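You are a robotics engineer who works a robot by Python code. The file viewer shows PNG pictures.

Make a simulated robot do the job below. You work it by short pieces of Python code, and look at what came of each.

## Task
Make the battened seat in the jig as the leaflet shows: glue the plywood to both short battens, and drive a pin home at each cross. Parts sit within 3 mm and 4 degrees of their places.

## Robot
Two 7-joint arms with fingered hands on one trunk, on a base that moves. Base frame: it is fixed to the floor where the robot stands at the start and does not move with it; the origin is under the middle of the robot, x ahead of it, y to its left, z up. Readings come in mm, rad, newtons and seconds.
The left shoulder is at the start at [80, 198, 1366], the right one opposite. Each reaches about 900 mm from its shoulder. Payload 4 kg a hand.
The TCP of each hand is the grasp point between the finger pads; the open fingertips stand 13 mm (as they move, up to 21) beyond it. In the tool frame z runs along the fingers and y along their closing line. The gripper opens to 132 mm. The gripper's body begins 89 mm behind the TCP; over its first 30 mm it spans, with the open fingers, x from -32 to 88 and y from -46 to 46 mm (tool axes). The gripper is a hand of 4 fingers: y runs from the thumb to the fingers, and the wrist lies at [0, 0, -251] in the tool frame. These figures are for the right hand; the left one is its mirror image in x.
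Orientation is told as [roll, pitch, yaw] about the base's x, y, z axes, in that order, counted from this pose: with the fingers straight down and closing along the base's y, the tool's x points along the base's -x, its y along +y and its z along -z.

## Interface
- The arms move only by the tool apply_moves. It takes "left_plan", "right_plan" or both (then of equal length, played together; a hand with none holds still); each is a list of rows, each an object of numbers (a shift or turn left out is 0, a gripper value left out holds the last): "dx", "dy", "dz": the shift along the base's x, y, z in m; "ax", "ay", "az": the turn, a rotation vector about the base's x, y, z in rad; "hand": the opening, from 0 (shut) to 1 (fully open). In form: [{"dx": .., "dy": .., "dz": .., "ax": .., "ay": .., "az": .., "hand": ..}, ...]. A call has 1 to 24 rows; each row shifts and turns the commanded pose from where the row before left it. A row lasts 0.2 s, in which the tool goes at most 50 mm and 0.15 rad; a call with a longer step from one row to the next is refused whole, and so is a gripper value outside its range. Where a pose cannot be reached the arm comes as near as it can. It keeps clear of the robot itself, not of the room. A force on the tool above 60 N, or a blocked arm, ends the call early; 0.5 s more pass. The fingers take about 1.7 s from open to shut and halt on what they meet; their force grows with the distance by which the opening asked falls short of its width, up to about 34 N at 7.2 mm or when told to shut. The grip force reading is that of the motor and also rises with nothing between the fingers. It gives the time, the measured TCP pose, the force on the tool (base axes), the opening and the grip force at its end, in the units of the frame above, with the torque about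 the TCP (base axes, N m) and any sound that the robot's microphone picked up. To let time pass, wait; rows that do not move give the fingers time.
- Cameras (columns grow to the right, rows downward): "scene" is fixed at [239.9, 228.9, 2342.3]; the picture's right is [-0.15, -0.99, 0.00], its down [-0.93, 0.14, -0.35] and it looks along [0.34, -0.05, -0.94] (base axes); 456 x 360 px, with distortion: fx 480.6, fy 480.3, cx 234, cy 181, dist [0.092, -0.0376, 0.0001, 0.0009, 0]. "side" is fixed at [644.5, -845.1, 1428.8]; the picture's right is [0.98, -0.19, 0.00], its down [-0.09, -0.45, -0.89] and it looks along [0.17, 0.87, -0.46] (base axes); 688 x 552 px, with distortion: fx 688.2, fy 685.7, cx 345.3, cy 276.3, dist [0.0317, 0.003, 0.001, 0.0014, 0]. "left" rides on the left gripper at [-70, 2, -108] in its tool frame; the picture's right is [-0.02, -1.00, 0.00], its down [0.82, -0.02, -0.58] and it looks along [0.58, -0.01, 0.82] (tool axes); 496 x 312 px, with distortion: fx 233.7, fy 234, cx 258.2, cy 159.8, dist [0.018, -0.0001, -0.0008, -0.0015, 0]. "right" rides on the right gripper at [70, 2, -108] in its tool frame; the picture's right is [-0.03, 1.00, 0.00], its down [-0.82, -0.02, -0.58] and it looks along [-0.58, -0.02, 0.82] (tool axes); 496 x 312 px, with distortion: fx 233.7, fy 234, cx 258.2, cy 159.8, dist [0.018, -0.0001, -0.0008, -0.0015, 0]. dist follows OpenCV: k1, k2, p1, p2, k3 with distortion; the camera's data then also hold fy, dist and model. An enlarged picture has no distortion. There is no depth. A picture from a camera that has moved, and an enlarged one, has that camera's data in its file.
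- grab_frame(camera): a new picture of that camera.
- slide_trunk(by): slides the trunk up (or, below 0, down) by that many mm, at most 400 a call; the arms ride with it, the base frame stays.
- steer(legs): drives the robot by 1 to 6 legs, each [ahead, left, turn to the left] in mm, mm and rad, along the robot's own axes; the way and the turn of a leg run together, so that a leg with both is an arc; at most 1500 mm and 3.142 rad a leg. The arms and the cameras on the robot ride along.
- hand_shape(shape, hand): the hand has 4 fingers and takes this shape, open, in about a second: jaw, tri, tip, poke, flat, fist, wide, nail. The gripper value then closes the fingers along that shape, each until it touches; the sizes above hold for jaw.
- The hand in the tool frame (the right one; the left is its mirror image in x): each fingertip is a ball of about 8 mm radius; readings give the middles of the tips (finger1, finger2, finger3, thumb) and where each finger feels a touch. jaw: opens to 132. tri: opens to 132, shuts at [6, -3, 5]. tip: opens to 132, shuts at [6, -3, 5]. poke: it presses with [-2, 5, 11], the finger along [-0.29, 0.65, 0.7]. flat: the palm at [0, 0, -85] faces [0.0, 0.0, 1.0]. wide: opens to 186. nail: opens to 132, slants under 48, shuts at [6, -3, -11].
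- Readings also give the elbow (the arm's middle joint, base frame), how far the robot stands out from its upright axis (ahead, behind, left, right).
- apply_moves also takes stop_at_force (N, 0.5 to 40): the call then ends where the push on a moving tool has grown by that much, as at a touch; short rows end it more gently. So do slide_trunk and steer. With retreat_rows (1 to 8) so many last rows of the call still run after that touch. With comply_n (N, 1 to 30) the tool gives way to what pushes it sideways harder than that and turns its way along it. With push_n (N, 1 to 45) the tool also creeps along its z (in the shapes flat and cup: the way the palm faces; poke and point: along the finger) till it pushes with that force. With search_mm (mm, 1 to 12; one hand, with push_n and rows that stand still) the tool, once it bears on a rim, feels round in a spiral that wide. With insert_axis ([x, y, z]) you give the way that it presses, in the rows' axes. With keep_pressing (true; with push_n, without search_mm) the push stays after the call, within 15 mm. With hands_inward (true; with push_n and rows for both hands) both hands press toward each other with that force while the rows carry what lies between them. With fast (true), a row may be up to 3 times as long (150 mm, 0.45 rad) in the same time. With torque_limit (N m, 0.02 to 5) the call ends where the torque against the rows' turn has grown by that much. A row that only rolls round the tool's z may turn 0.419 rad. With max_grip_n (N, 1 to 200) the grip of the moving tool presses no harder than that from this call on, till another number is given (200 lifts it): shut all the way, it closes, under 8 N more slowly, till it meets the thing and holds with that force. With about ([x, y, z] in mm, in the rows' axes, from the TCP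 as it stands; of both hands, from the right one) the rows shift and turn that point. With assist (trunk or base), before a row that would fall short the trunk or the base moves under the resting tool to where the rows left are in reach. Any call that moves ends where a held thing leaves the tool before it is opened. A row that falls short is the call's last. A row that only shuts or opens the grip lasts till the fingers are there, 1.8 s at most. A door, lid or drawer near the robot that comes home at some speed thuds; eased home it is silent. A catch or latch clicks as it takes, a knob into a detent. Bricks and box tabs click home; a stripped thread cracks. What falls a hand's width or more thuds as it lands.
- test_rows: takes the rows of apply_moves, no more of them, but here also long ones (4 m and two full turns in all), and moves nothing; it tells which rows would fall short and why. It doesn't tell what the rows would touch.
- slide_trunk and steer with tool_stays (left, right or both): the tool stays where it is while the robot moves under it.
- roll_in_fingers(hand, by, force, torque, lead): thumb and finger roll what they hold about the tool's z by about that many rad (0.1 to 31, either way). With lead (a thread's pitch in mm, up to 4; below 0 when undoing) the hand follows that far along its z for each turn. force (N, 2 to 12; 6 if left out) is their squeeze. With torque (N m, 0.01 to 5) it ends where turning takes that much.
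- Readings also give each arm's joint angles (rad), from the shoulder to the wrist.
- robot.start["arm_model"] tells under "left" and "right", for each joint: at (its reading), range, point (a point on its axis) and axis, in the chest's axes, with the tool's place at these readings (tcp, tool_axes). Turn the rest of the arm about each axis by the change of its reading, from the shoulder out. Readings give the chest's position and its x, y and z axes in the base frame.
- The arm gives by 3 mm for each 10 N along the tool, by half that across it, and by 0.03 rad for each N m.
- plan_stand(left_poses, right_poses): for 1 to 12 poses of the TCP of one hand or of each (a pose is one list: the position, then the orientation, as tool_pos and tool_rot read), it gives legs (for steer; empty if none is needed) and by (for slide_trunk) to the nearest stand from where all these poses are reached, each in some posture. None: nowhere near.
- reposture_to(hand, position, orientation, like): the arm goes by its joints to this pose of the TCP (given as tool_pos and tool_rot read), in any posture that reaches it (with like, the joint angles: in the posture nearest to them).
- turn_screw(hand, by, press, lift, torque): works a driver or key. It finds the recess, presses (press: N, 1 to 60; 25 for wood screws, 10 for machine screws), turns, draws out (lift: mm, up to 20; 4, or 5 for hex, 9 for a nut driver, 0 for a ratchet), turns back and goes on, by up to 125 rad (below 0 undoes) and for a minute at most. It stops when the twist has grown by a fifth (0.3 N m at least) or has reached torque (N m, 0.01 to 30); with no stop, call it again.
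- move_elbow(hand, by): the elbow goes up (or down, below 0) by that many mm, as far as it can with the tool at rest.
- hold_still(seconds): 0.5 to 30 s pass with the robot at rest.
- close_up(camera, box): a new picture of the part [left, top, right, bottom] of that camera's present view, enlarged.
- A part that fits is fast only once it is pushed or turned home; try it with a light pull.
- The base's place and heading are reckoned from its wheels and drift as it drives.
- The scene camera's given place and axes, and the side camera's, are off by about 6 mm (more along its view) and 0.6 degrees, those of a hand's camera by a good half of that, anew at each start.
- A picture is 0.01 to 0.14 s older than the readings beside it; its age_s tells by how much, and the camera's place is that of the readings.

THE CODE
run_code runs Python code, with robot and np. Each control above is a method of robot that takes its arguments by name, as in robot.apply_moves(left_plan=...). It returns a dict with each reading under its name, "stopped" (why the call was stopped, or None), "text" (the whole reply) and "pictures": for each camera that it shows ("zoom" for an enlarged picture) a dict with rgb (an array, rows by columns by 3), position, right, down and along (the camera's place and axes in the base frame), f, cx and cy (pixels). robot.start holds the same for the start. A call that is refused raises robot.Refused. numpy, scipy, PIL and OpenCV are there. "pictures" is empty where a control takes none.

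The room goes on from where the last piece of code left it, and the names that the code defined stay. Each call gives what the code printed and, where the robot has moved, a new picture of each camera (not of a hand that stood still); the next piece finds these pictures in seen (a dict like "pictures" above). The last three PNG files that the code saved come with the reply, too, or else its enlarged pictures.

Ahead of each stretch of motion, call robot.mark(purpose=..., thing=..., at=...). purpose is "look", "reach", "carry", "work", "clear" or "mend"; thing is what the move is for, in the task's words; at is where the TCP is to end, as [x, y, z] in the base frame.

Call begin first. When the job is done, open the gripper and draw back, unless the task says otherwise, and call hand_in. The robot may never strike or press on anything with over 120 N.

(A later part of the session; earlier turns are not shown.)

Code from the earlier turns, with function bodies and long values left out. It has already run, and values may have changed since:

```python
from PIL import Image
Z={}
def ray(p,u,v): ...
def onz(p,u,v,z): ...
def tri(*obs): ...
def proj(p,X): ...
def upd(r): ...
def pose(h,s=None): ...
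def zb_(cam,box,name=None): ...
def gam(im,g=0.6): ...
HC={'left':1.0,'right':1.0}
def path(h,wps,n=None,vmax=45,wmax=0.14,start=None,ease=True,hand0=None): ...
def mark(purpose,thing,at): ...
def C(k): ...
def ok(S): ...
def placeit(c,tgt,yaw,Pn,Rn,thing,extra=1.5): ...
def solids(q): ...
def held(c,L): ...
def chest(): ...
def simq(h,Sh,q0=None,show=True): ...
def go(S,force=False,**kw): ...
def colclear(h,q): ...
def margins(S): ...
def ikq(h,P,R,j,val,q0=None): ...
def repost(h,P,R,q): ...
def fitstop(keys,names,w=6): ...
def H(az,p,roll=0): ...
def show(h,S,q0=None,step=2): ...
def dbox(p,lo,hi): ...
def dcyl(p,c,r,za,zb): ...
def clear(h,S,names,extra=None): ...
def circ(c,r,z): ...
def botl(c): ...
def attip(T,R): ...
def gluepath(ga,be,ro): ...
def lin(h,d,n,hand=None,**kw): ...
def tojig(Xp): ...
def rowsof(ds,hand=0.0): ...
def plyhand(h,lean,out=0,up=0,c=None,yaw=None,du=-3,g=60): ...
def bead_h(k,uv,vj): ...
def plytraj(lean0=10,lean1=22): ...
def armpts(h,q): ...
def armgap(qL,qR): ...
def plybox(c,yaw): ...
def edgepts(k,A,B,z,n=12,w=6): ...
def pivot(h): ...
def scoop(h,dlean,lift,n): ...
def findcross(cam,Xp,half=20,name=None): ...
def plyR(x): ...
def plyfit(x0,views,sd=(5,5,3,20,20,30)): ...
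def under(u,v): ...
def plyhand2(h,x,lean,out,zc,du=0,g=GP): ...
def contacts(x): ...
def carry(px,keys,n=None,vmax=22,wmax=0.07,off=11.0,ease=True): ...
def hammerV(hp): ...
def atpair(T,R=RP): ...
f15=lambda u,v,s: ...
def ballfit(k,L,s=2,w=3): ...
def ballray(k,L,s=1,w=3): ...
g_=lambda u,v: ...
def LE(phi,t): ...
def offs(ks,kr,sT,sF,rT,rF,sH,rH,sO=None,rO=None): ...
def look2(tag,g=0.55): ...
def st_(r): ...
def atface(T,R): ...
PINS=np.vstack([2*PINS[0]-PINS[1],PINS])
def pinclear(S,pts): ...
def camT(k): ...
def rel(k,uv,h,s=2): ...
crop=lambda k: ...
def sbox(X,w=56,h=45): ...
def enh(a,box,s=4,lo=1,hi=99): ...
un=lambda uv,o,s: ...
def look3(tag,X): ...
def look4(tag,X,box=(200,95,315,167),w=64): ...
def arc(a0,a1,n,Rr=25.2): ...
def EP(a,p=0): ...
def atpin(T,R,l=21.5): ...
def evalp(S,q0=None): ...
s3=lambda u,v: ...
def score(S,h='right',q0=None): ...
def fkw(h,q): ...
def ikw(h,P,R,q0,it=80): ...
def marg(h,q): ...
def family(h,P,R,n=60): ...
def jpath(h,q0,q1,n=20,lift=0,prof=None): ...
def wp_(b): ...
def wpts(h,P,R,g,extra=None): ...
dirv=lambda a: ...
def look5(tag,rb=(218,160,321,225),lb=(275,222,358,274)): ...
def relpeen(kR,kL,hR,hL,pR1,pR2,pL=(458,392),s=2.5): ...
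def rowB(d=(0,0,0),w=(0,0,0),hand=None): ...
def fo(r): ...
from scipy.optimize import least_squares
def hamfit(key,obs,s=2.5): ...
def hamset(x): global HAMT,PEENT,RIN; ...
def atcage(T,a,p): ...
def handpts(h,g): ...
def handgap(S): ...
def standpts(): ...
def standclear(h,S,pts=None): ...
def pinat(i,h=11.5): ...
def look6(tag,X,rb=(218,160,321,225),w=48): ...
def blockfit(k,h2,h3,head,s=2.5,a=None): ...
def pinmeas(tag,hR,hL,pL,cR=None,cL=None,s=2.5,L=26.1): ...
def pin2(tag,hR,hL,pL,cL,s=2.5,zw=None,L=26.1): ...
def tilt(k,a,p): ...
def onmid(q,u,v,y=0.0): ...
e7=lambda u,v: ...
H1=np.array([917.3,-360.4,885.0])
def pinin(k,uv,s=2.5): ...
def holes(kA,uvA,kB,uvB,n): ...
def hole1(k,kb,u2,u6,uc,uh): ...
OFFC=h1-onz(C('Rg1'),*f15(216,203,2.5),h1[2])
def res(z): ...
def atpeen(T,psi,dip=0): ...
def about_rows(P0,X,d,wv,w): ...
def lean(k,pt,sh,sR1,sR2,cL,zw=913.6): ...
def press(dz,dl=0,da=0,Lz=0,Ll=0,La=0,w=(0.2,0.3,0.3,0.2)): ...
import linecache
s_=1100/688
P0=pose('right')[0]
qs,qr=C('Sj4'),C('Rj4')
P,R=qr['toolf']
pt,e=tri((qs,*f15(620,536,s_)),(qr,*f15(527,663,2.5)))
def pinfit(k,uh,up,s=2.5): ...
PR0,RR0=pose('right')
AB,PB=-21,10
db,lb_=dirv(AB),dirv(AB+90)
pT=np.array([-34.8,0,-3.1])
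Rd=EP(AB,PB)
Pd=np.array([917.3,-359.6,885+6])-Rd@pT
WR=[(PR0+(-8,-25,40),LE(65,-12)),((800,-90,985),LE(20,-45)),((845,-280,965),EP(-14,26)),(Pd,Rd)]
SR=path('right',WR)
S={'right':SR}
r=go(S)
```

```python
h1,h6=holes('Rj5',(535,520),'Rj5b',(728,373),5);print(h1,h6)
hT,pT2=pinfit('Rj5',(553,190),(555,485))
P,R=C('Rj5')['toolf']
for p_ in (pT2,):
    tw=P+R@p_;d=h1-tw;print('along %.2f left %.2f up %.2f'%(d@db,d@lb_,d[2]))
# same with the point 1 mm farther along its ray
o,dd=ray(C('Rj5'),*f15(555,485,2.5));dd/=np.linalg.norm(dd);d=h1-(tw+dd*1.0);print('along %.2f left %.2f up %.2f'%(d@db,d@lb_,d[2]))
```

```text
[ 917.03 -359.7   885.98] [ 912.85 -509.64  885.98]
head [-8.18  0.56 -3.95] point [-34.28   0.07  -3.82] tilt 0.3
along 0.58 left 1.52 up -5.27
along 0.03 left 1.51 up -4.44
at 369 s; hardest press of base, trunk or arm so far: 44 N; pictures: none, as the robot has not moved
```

```python
d=db*0.3+lb_*1.5
r=upd(robot.apply_moves(right_plan=[rowB(d*0.6+(0,0,-1.0)),rowB(d*0.4+(0,0,-1.8)),rowB((0,0,-1.2))]));st_(r)
Z['Rj6']=zb_('right',[228,168,288,216]);Image.fromarray(gam(Z['Rj6']['rgb'],0.8)).resize((1240,780),Image.BICUBIC).save('z2.png')
Z['Rj6b']=zb_('right',[360,110,496,196]);Image.fromarray(gam(Z['Rj6b']['rgb'],1.0)).resize((1240,780),Image.BICUBIC).save('z3.png');print(C('Rj6')['toolf'][0],Z['Rj6']['rgb'].shape)
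```

```text
370.1 gap 0.2 grip 6.5 [[18.5, 6.3, -11.0], [-17.6, 6.3, -10.4], [-17.9, -4.3, -10.9], [19.7, -6.5, -11.0]] None
[ 927.16 -362.14  921.41] (312, 496, 3)
at 370 s; hardest press of base, trunk or arm so far: 44 N; pictures: scene, right, side, z2.png, z3.png
```

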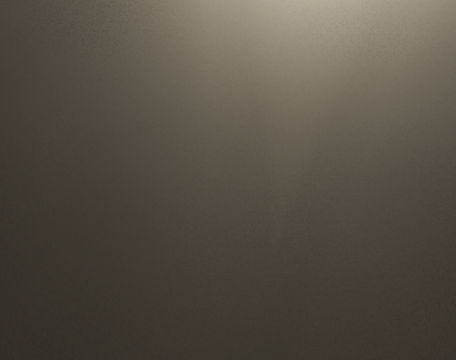

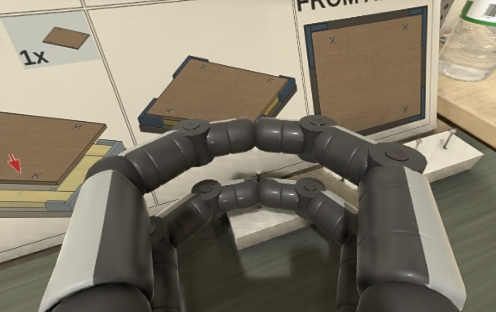

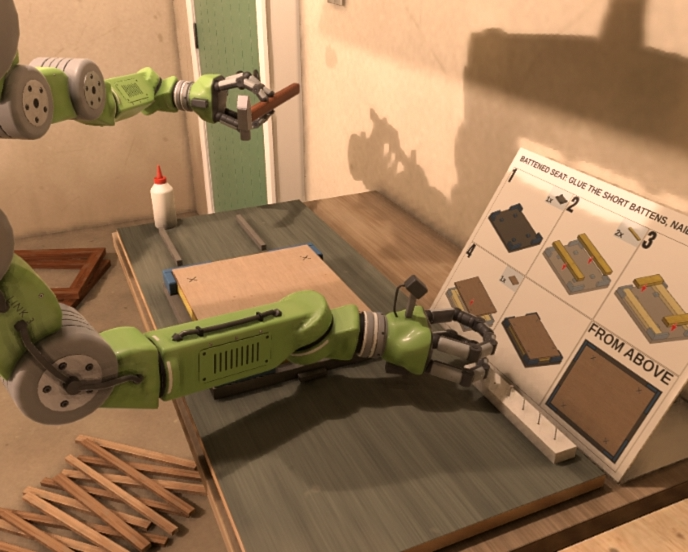

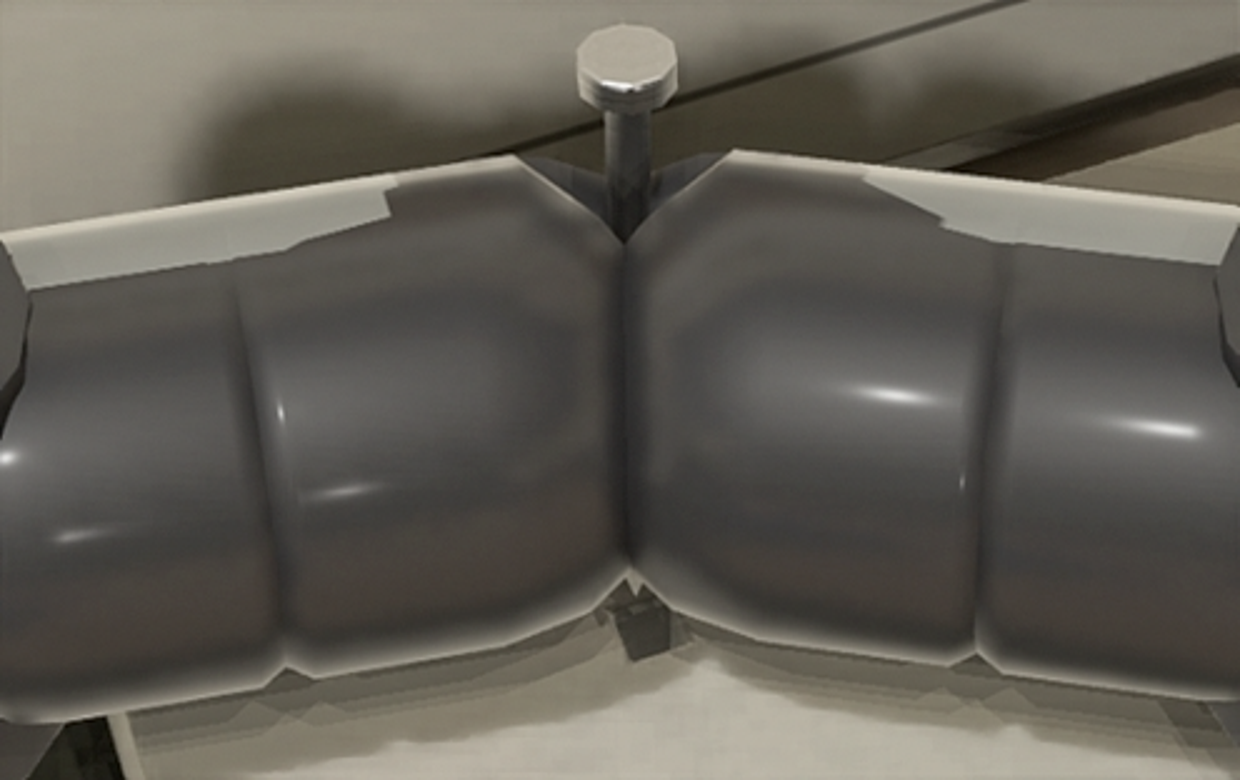

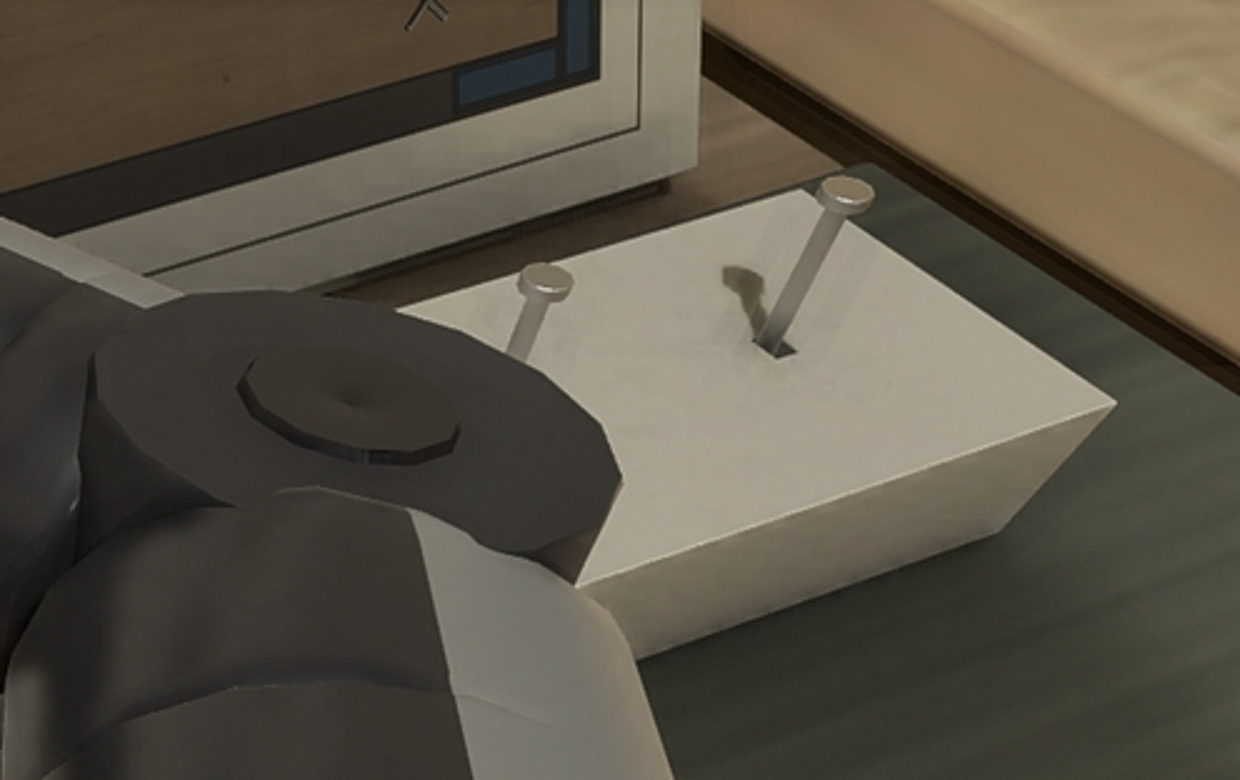

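```python
h1,h6=holes('Rj6',(642,630),'Rj6b',(775,348),5);print(h1,h6)
hT,pT2=pinfit('Rj6',(626,56),(635,597))
P,R=C('Rj6')['toolf'];tw=P+R@pT2;d=h1-tw;print('along %.2f left %.2f up %.2f'%(d@db,d@lb_,d[2]))
if abs(d@db)<1.2 and abs(d@lb_)<1.0:
    e=np.r_[d[:2],0]*0.8
    r=upd(robot.apply_moves(right_plan=[rowB(e+(0,0,-0.6)),rowB((0,0,-1.4)),rowB((0,0,-1.6)),rowB(np.array([0,0,d[2]-3.8+3.6])-db*0.3),rowB(),rowB()]));st_(r);fo(r)
    Z['Rj7']=zb_('right',[228,168,288,216]);Image.fromarray(gam(Z['Rj7']['rgb'],0.8)).resize((1240,780),Image.BICUBIC).save('z2.png')
    Z['Rj7b']=zb_('right',[360,110,496,196]);Image.fromarray(gam(Z['Rj7b']['rgb'],1.0)).resize((1240,780),Image.BICUBIC).save('z3.png');print(C('Rj7')['toolf'][0])
```

```text
[ 917.67 -359.11  886.13] [ 913.61 -509.05  886.13]
head [-8.22  0.5  -3.95] point [-34.31   0.2   -3.82] tilt 0.3
along -0.02 left -0.23 up -2.21
371.3 gap 0.2 grip 5.1 [[18.5, 6.3, -11.0], [-17.6, 6.3, -10.4], [-17.9, -4.3, -10.9], [19.7, -6.5, -11.0]] None
left Fmean [-0.39 -0.24 -2.75] F [-0.  -1.3 -2. ] T.dv 0.11 T.lv -0.12
right Fmean [ 0.33 -0.54  3.11] F [ 0.4 -0.6  3.7] T.dv -0.03 T.lv 0.03
371.3 None []
[ 926.93 -361.16  916.95]
at 371 s; hardest press of base, trunk or arm so far: 44 N; pictures: scene, right, side, z2.png, z3.png
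```

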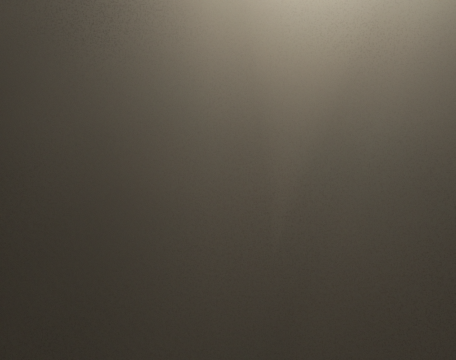

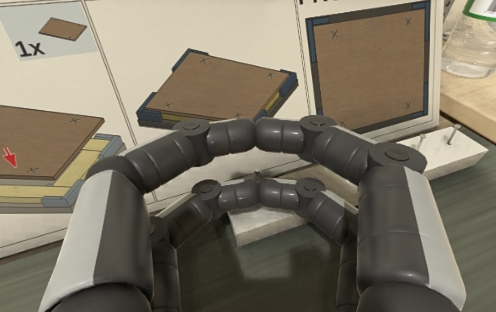

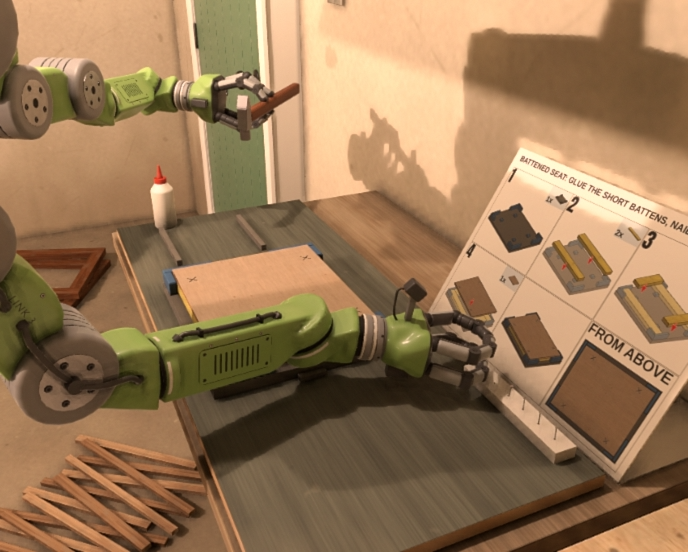

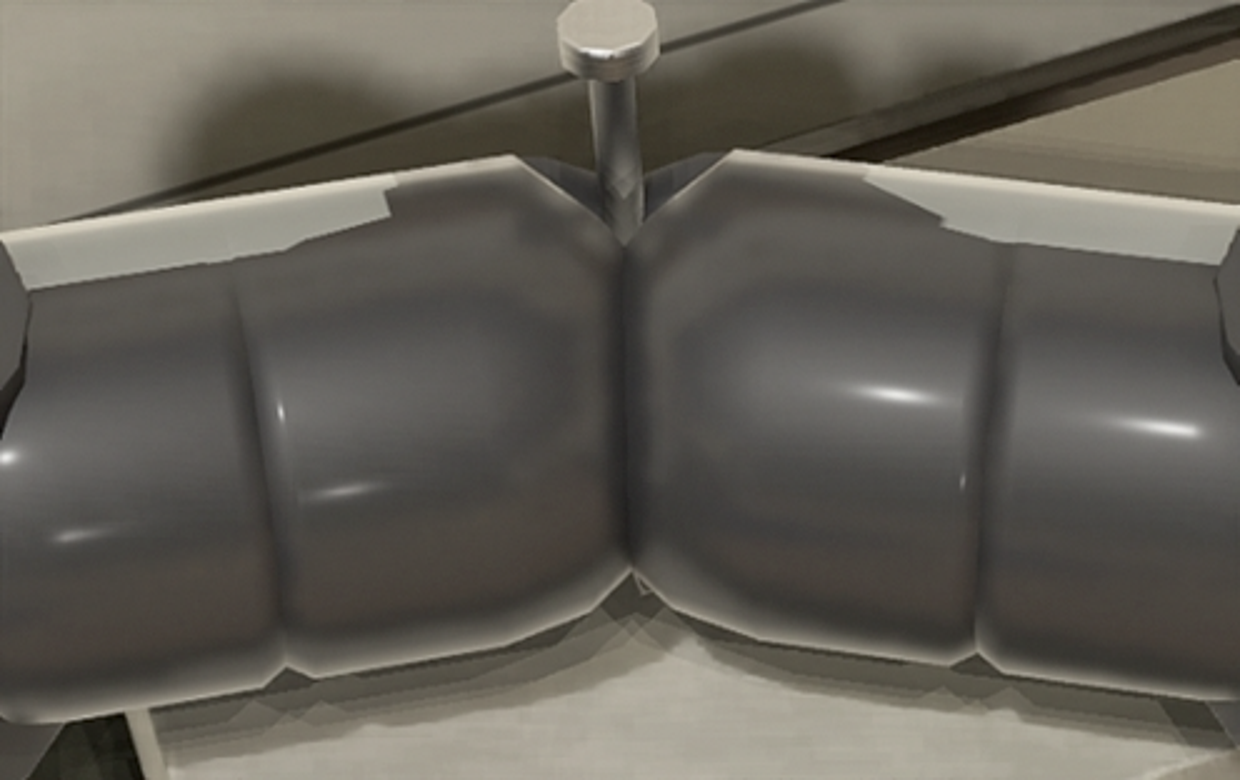

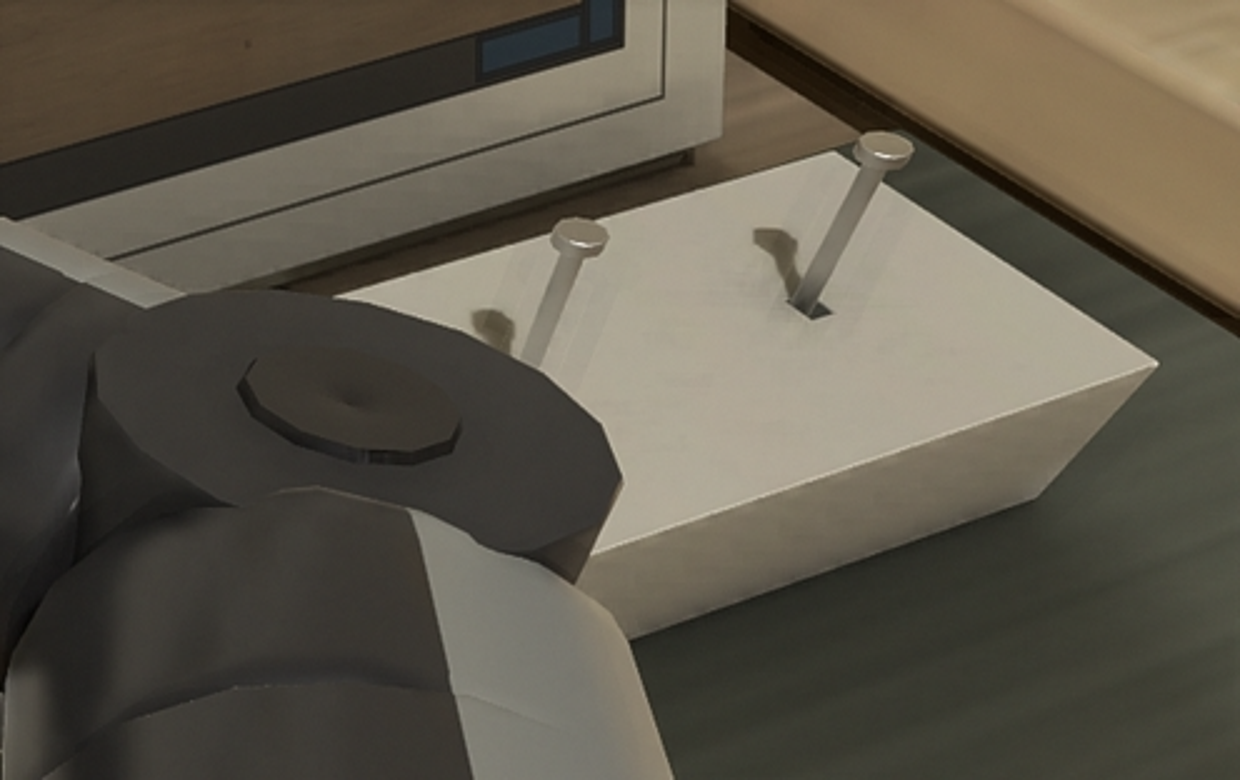

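```python
q=C('Rj7');P,R=q['toolf']
hT,pT3=pinfit('Rj7',(609,25),(646,594));tw=P+R@pT3;print('point',tw)
for zb in (tw[2]-0.4,tw[2],tw[2]+0.4):
    # hole 1 from hole 6, the far corner and the left edge as seen before and now
    q6=C('Rj6');P6=q6['position'];dz=q['position'][2]-P6[2]
    out=[]
    for dzb in (0,):
        a6=onz(C('Rj6b'),*f15(775,348,2.5),zb);a7=onz(C('Rj7b'),*f15(809,309,2.5),zb)
        c6=onz(C('Rj6b'),*f15(1116,402,2.5),zb);c7=onz(C('Rj7b'),*f15(1158,364,2.5),zb)
        h=onz(q6,*f15(642,630,2.5),zb)
        t_=onz(q,*f15(646,594,2.5),zb)
        for sh in (a7-a6,c7-c6):
            d=h+sh-t_;print(round(zb,2),np.round(sh,2),'hole rel point along %.2f left %.2f'%(d@db,d@lb_))
Z['Rj7c']=zb_('right',[246,195,272,215]);Image.fromarray(enh(Z['Rj7c']['rgb'],(0,0,496,312),2)).save('z2.png')
```

```text
head [-7.29 -0.05 -3.4 ] point [-33.35   0.63  -4.61] tilt -2.7
point [ 916.79 -358.16  884.98]
884.58 [-0.26  0.22  0.  ] hole rel point along 1.59 left -0.44
884.58 [-0.38  0.2   0.  ] hole rel point along 1.49 left -0.50
884.98 [-0.27  0.24  0.  ] hole rel point along 1.58 left -0.42
884.98 [-0.38  0.23  0.  ] hole rel point along 1.48 left -0.48
885.38 [-0.27  0.26  0.  ] hole rel point along 1.57 left -0.41
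885.38 [-0.39  0.25  0.  ] hole rel point along 1.47 left -0.46
at 371 s; hardest press of base, trunk or arm so far: 44 N; pictures: z2.png
```

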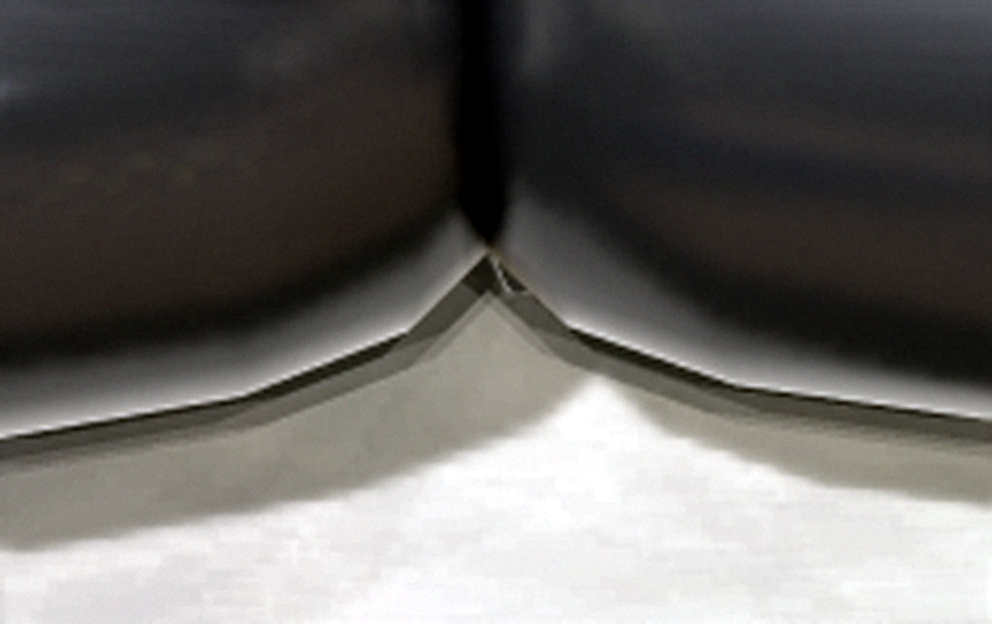

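```python
rows=[rowB(np.array([0,0,1.4])),rowB(np.array([0,0,0.6])-lb_*0.7+db*0.2),rowB(-lb_*0.6+db*0.2),rowB(),rowB((0,0,-1.0)),rowB((0,0,-1.0)),rowB(),rowB(),rowB()]
r=upd(robot.apply_moves(right_plan=rows));st_(r);fo(r)
Z['Rj8']=zb_('right',[228,164,288,216]);Image.fromarray(gam(Z['Rj8']['rgb'],0.8)).resize((1240,780),Image.BICUBIC).save('z2.png')
Z['Rj8b']=zb_('right',[360,110,496,196]);Image.fromarray(gam(Z['Rj8b']['rgb'],1.0)).resize((1240,780),Image.BICUBIC).save('z3.png');print(C('Rj8')['toolf'][0])
```

```text
373.3 gap 0.2 grip 5.2 [[18.5, 6.3, -11.0], [-17.6, 6.3, -10.4], [-17.9, -4.3, -10.9], [19.7, -6.5, -11.0]] None
left Fmean [ 0.04 -0.26 -2.81] F [ 0.6 -1.3 -2.1] T.dv 0.11 T.lv -0.15
right Fmean [0.01 0.25 2.77] F [ 0.7 -0.7  1.8] T.dv 0.04 T.lv 0.02
373.3 None []
[ 926.98 -363.14  916.23]
at 373 s; hardest press of base, trunk or arm so far: 44 N; pictures: scene, side, z2.png, z3.png
```

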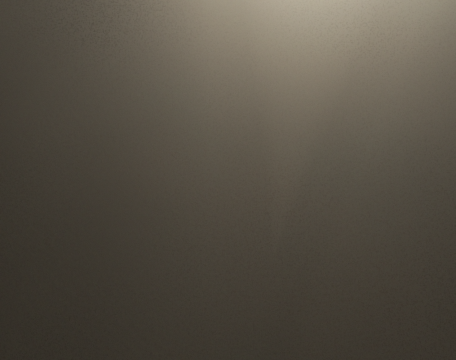

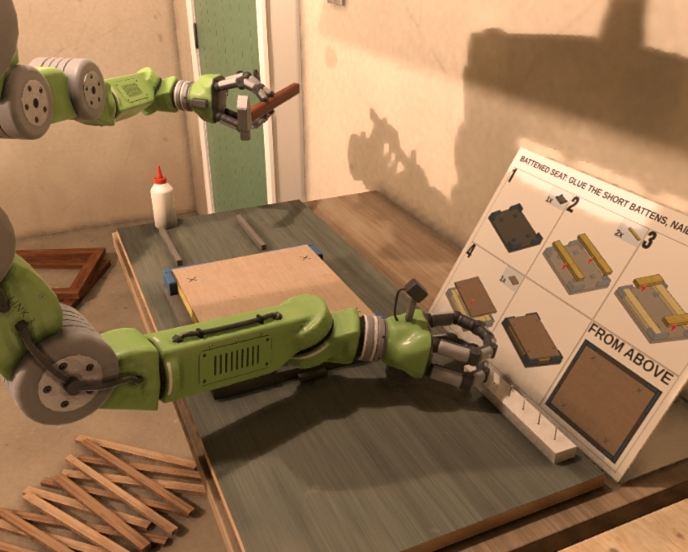

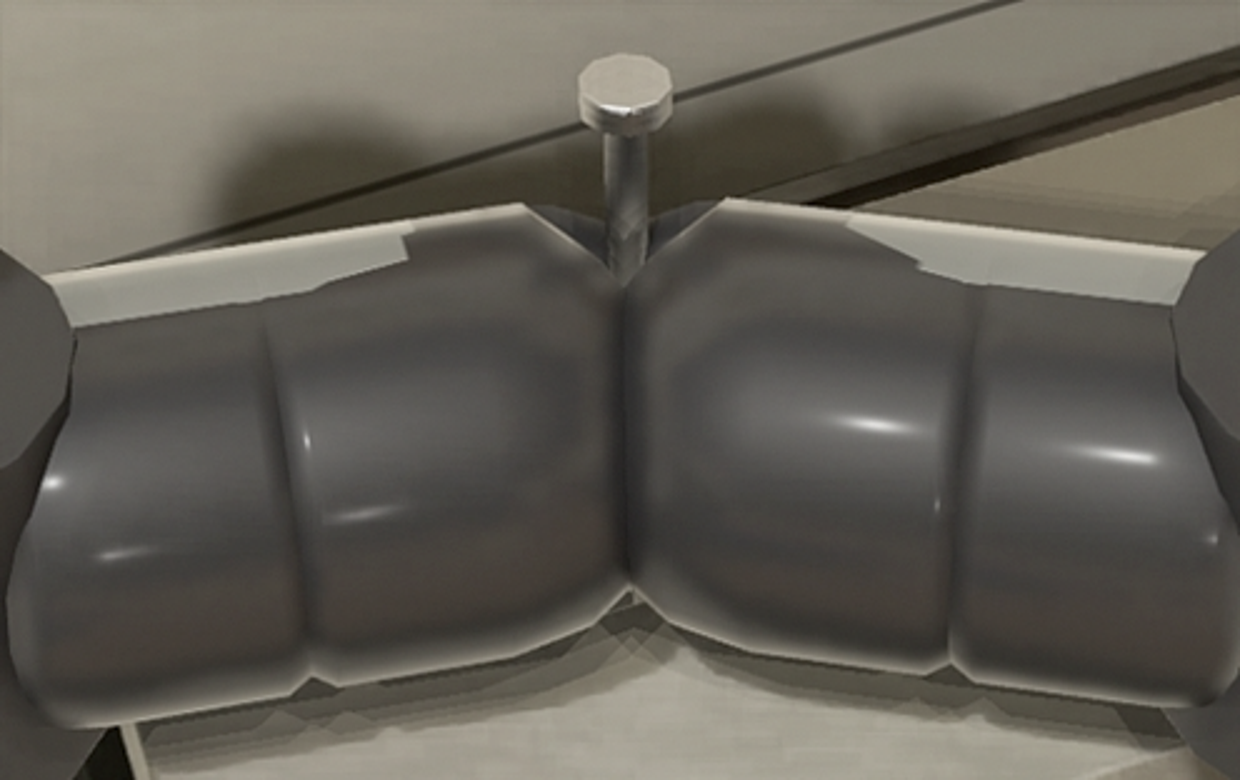

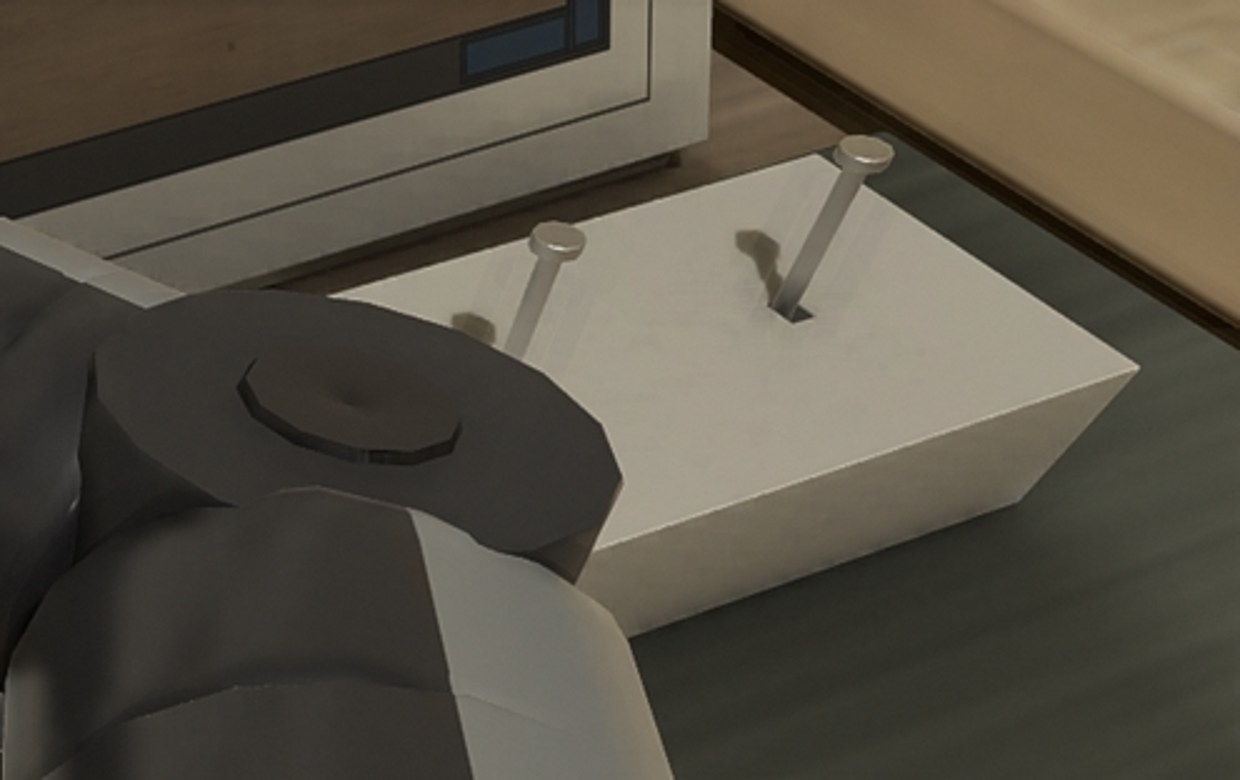

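```python
Z['Rj8c']=zb_('right',[246,195,272,215]);Image.fromarray(enh(Z['Rj8c']['rgb'],(0,0,496,312),2)).save('z2.png')
q=C('Rj8');P,R=q['toolf']
hT,pT3=pinfit('Rj8',(625,83),(637,604));tw=P+R@pT3;print('point',tw)
for zb in (884.5,885.3,886.0):
    a6=onz(C('Rj6b'),*f15(775,348,2.5),zb);a7=onz(C('Rj8b'),*f15(790,313,2.5),zb)
    c6=onz(C('Rj6b'),*f15(1116,402,2.5),zb);c7=onz(C('Rj8b'),*f15(1140,368,2.5),zb)
    h=onz(C('Rj6'),*f15(642,630,2.5),zb);t_=onz(q,*f15(637,604,2.5),zb)
    for sh in (a7-a6,c7-c6):
        d=h+sh-t_;print(zb,np.round(sh,2),'hole rel point along %.2f left %.2f'%(d@db,d@lb_))
# block height relative to the camera from the 6 holes' span, three views
for k,u1,kb,u6 in (('Rj5',(535,520),'Rj5b',(728,373)),('Rj6',(642,630),'Rj6b',(775,348))): print(holes(k,u1,kb,u6,5)[0])
```

```text
head [-7.22  0.51 -3.53] point [-33.31   0.35  -4.42] tilt -2.0
point [ 917.15 -359.94  884.26]
884.5 [-0.49  1.23  0.  ] hole rel point along 0.53 left 1.96
884.5 [-0.54  1.27  0.  ] hole rel point along 0.46 left 1.98
885.3 [-0.5   1.27  0.  ] hole rel point along 0.51 left 1.99
885.3 [-0.55  1.31  0.  ] hole rel point along 0.45 left 2.01
886.0 [-0.52  1.3   0.  ] hole rel point along 0.50 left 2.01
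886.0 [-0.57  1.35  0.  ] hole rel point along 0.43 left 2.04
[ 917.03 -359.7   885.98]
[ 917.67 -359.11  886.13]
at 373 s; hardest press of base, trunk or arm so far: 44 N; pictures: z2.png
```

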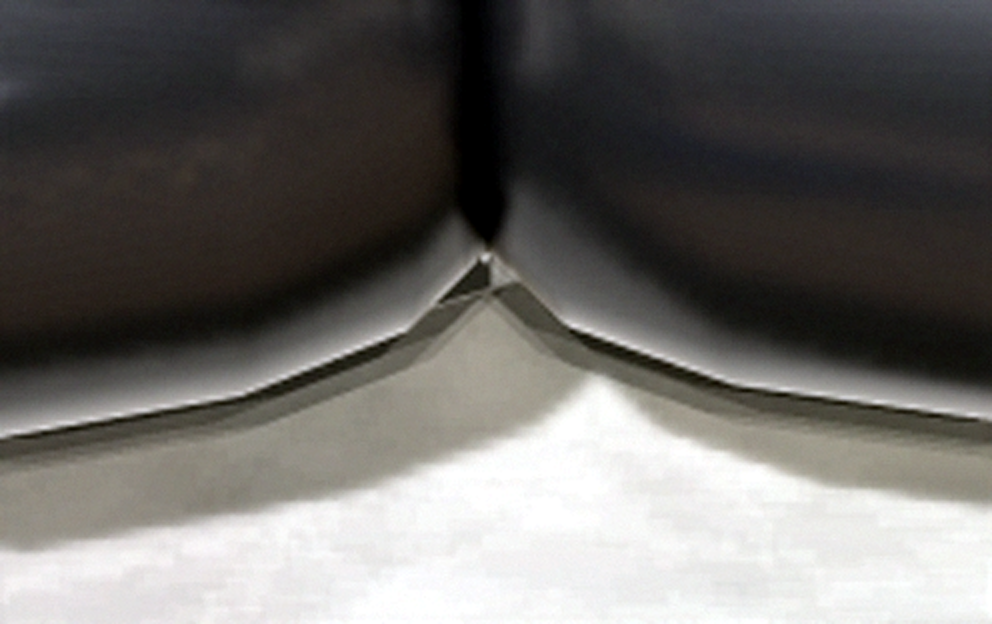

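```python
q=C('Rj8c');P,R=q['toolf']
for nm,p0,h0_ in (('A',np.array([-34.3,0.2,-3.82]),np.array([-8.22,0.5,-3.95])),('B',np.array([-35.48,0.05,-2.5]),None)):
    if h0_ is None:
        o,d=ray(C('Rj6'),*f15(626,56,2.5));P6,R6=C('Rj6')['toolf'];o=R6.T@(o-P6);d=R6.T@d;d/=np.linalg.norm(d);b=(o-p0)@d;t=-b-np.sqrt(b*b-((o-p0)@(o-p0)-26.1**2));t2=-b+np.sqrt(b*b-((o-p0)@(o-p0)-26.1**2));h0_=o+t*d;print('B head',h0_,o+t2*d)
    ax=(h0_-p0)/26.1
    # slide that matches the head's new picture
    f=lambda s:proj(C('Rj8'),C('Rj8')['toolf'][0]+C('Rj8')['toolf'][1]@(h0_+ax*s[0]))[1]-f15(625,83,2.5)[1]
    s=least_squares(lambda s:[f(s)],[1.0]).x[0];tw=P+R@(p0+ax*s)
    e1=onz(q,*f15(440,301,2),tw[2]);e2=onz(q,*f15(530,282,2),tw[2]);hc=e2+np.array([1.3,1.3,0]);d=hc-tw
    print(nm,'slide %.2f tip z %.2f'%(s,tw[2]),'edge len',np.round(e2-e1,2),'hole rel tip along %.2f left %.2f'%(d@db,d@lb_))
print(np.round([onz(C('Rj6'),*f15(*uv,2.5),885.5) for uv in ((614,611),(660,600),(670,649),(632,661))],2))
```

```text
A slide 1.32 tip z 884.47 edge len [-0.25 -1.8   0.  ] hole rel tip along 0.12 left 0.93
B head [-9.38  0.48 -2.44] [-29.     0.11  22.78]
B slide 1.33 tip z 883.08 edge len [-0.25 -1.82  0.  ] hole rel tip along -0.04 left 0.80
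[[ 919.27 -358.56  885.5 ]
 [ 919.07 -360.4   885.5 ]
 [ 916.86 -359.94  885.5 ]
 [ 916.91 -358.39  885.5 ]]
at 373 s; hardest press of base, trunk or arm so far: 44 N; pictures: none, as the robot has not moved
```

```python
rows=[rowB(lb_*0.4+(0,0,0.2)),rowB(lb_*0.4+(0,0,0.2)),rowB(lb_*0.35),rowB(lb_*0.25),rowB(),rowB(),rowB()]
r=upd(robot.apply_moves(right_plan=rows));st_(r);fo(r)
Z['Rj9']=zb_('right',[228,164,288,216]);Image.fromarray(gam(Z['Rj9']['rgb'],0.8)).resize((1240,780),Image.BICUBIC).save('z2.png')
Z['Rj9c']=zb_('right',[246,195,272,215]);Image.fromarray(enh(Z['Rj9c']['rgb'],(0,0,496,312),2)).save('z3.png');print(C('Rj9')['toolf'][0])
```

```text
374.8 gap 0.2 grip 5.3 [[18.5, 6.3, -11.0], [-17.6, 6.3, -10.4], [-17.9, -4.3, -10.9], [19.7, -6.5, -11.0]] None
left Fmean [-0.29  0.07 -2.55] F [-0.   0.2 -2.7] T.dv 0.14 T.lv -0.08
right Fmean [-0.38  0.31  0.08] F [-1.2 -0.7  0.4] T.dv -0.03 T.lv 0.01
374.8 None []
[ 926.58 -362.3   914.18]
at 375 s; hardest press of base, trunk or arm so far: 44 N; pictures: scene, side, z2.png, z3.png
```

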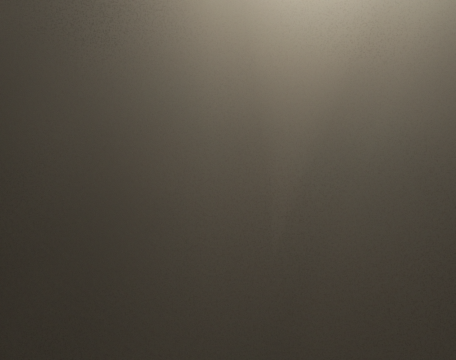

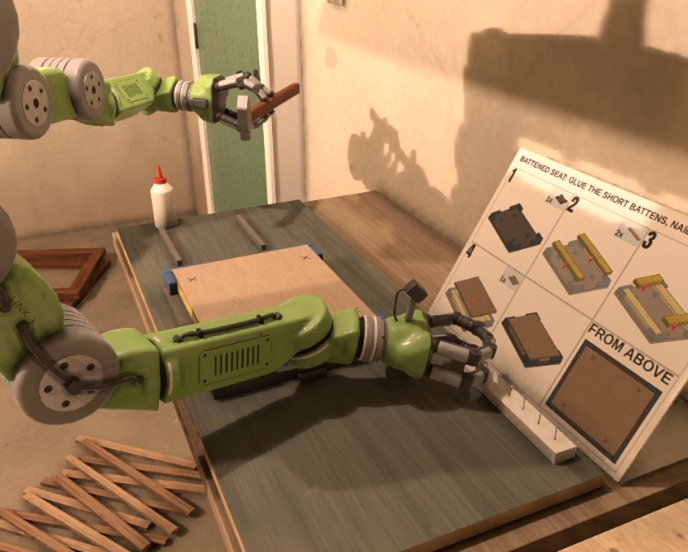

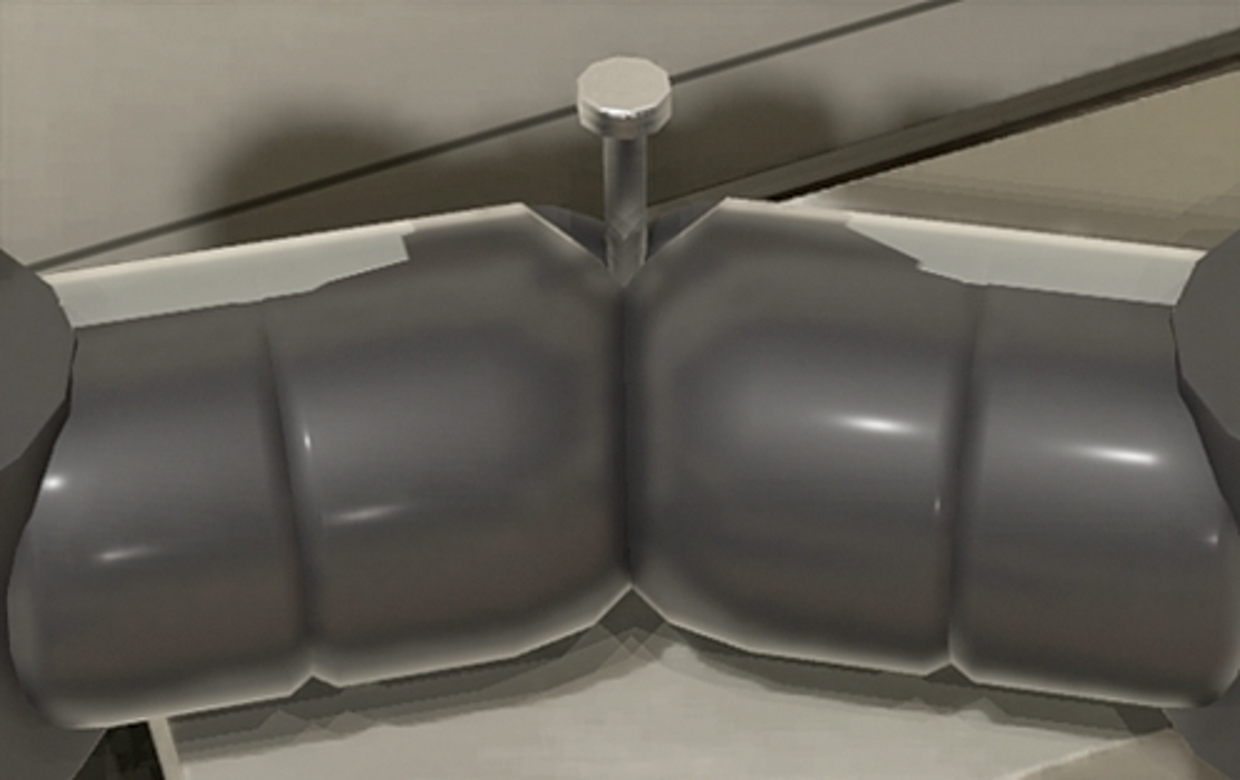

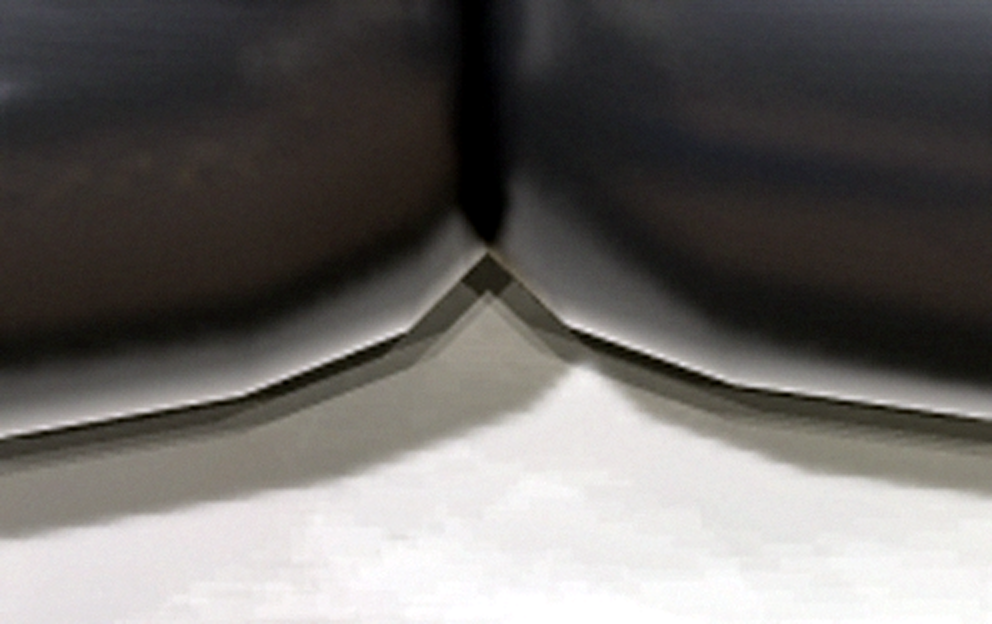

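```python
rows=[rowB(-db*0.3+(0,0,-0.9)),rowB(-db*0.3+(0,0,-0.7)),rowB(hand=12/132)]
r=upd(robot.apply_moves(right_plan=rows));HC['right']=12/132;st_(r);fo(r)
look6('k0',H1,rb=(196,150,336,238),w=64)
```

```text
376.2 gap 12.2 grip 0.0 [[17.5, 14.0, -10.8], [-17.8, 14.7, -11.0], [-17.8, -13.8, -11.3], [19.2, -13.7, -11.3]] None
left Fmean None F [-0.9  0.5 -3.1] T.dv 0.12 T.lv -0.17
right Fmean None F [-0.2  0.5 -0.3] T.dv 0.02 T.lv -0.02
376.2 None []
[ 927.15 -362.2   913.02]
at 376 s; hardest press of base, trunk or arm so far: 44 N; pictures: scene, right, side, z2.png, z1.png
```

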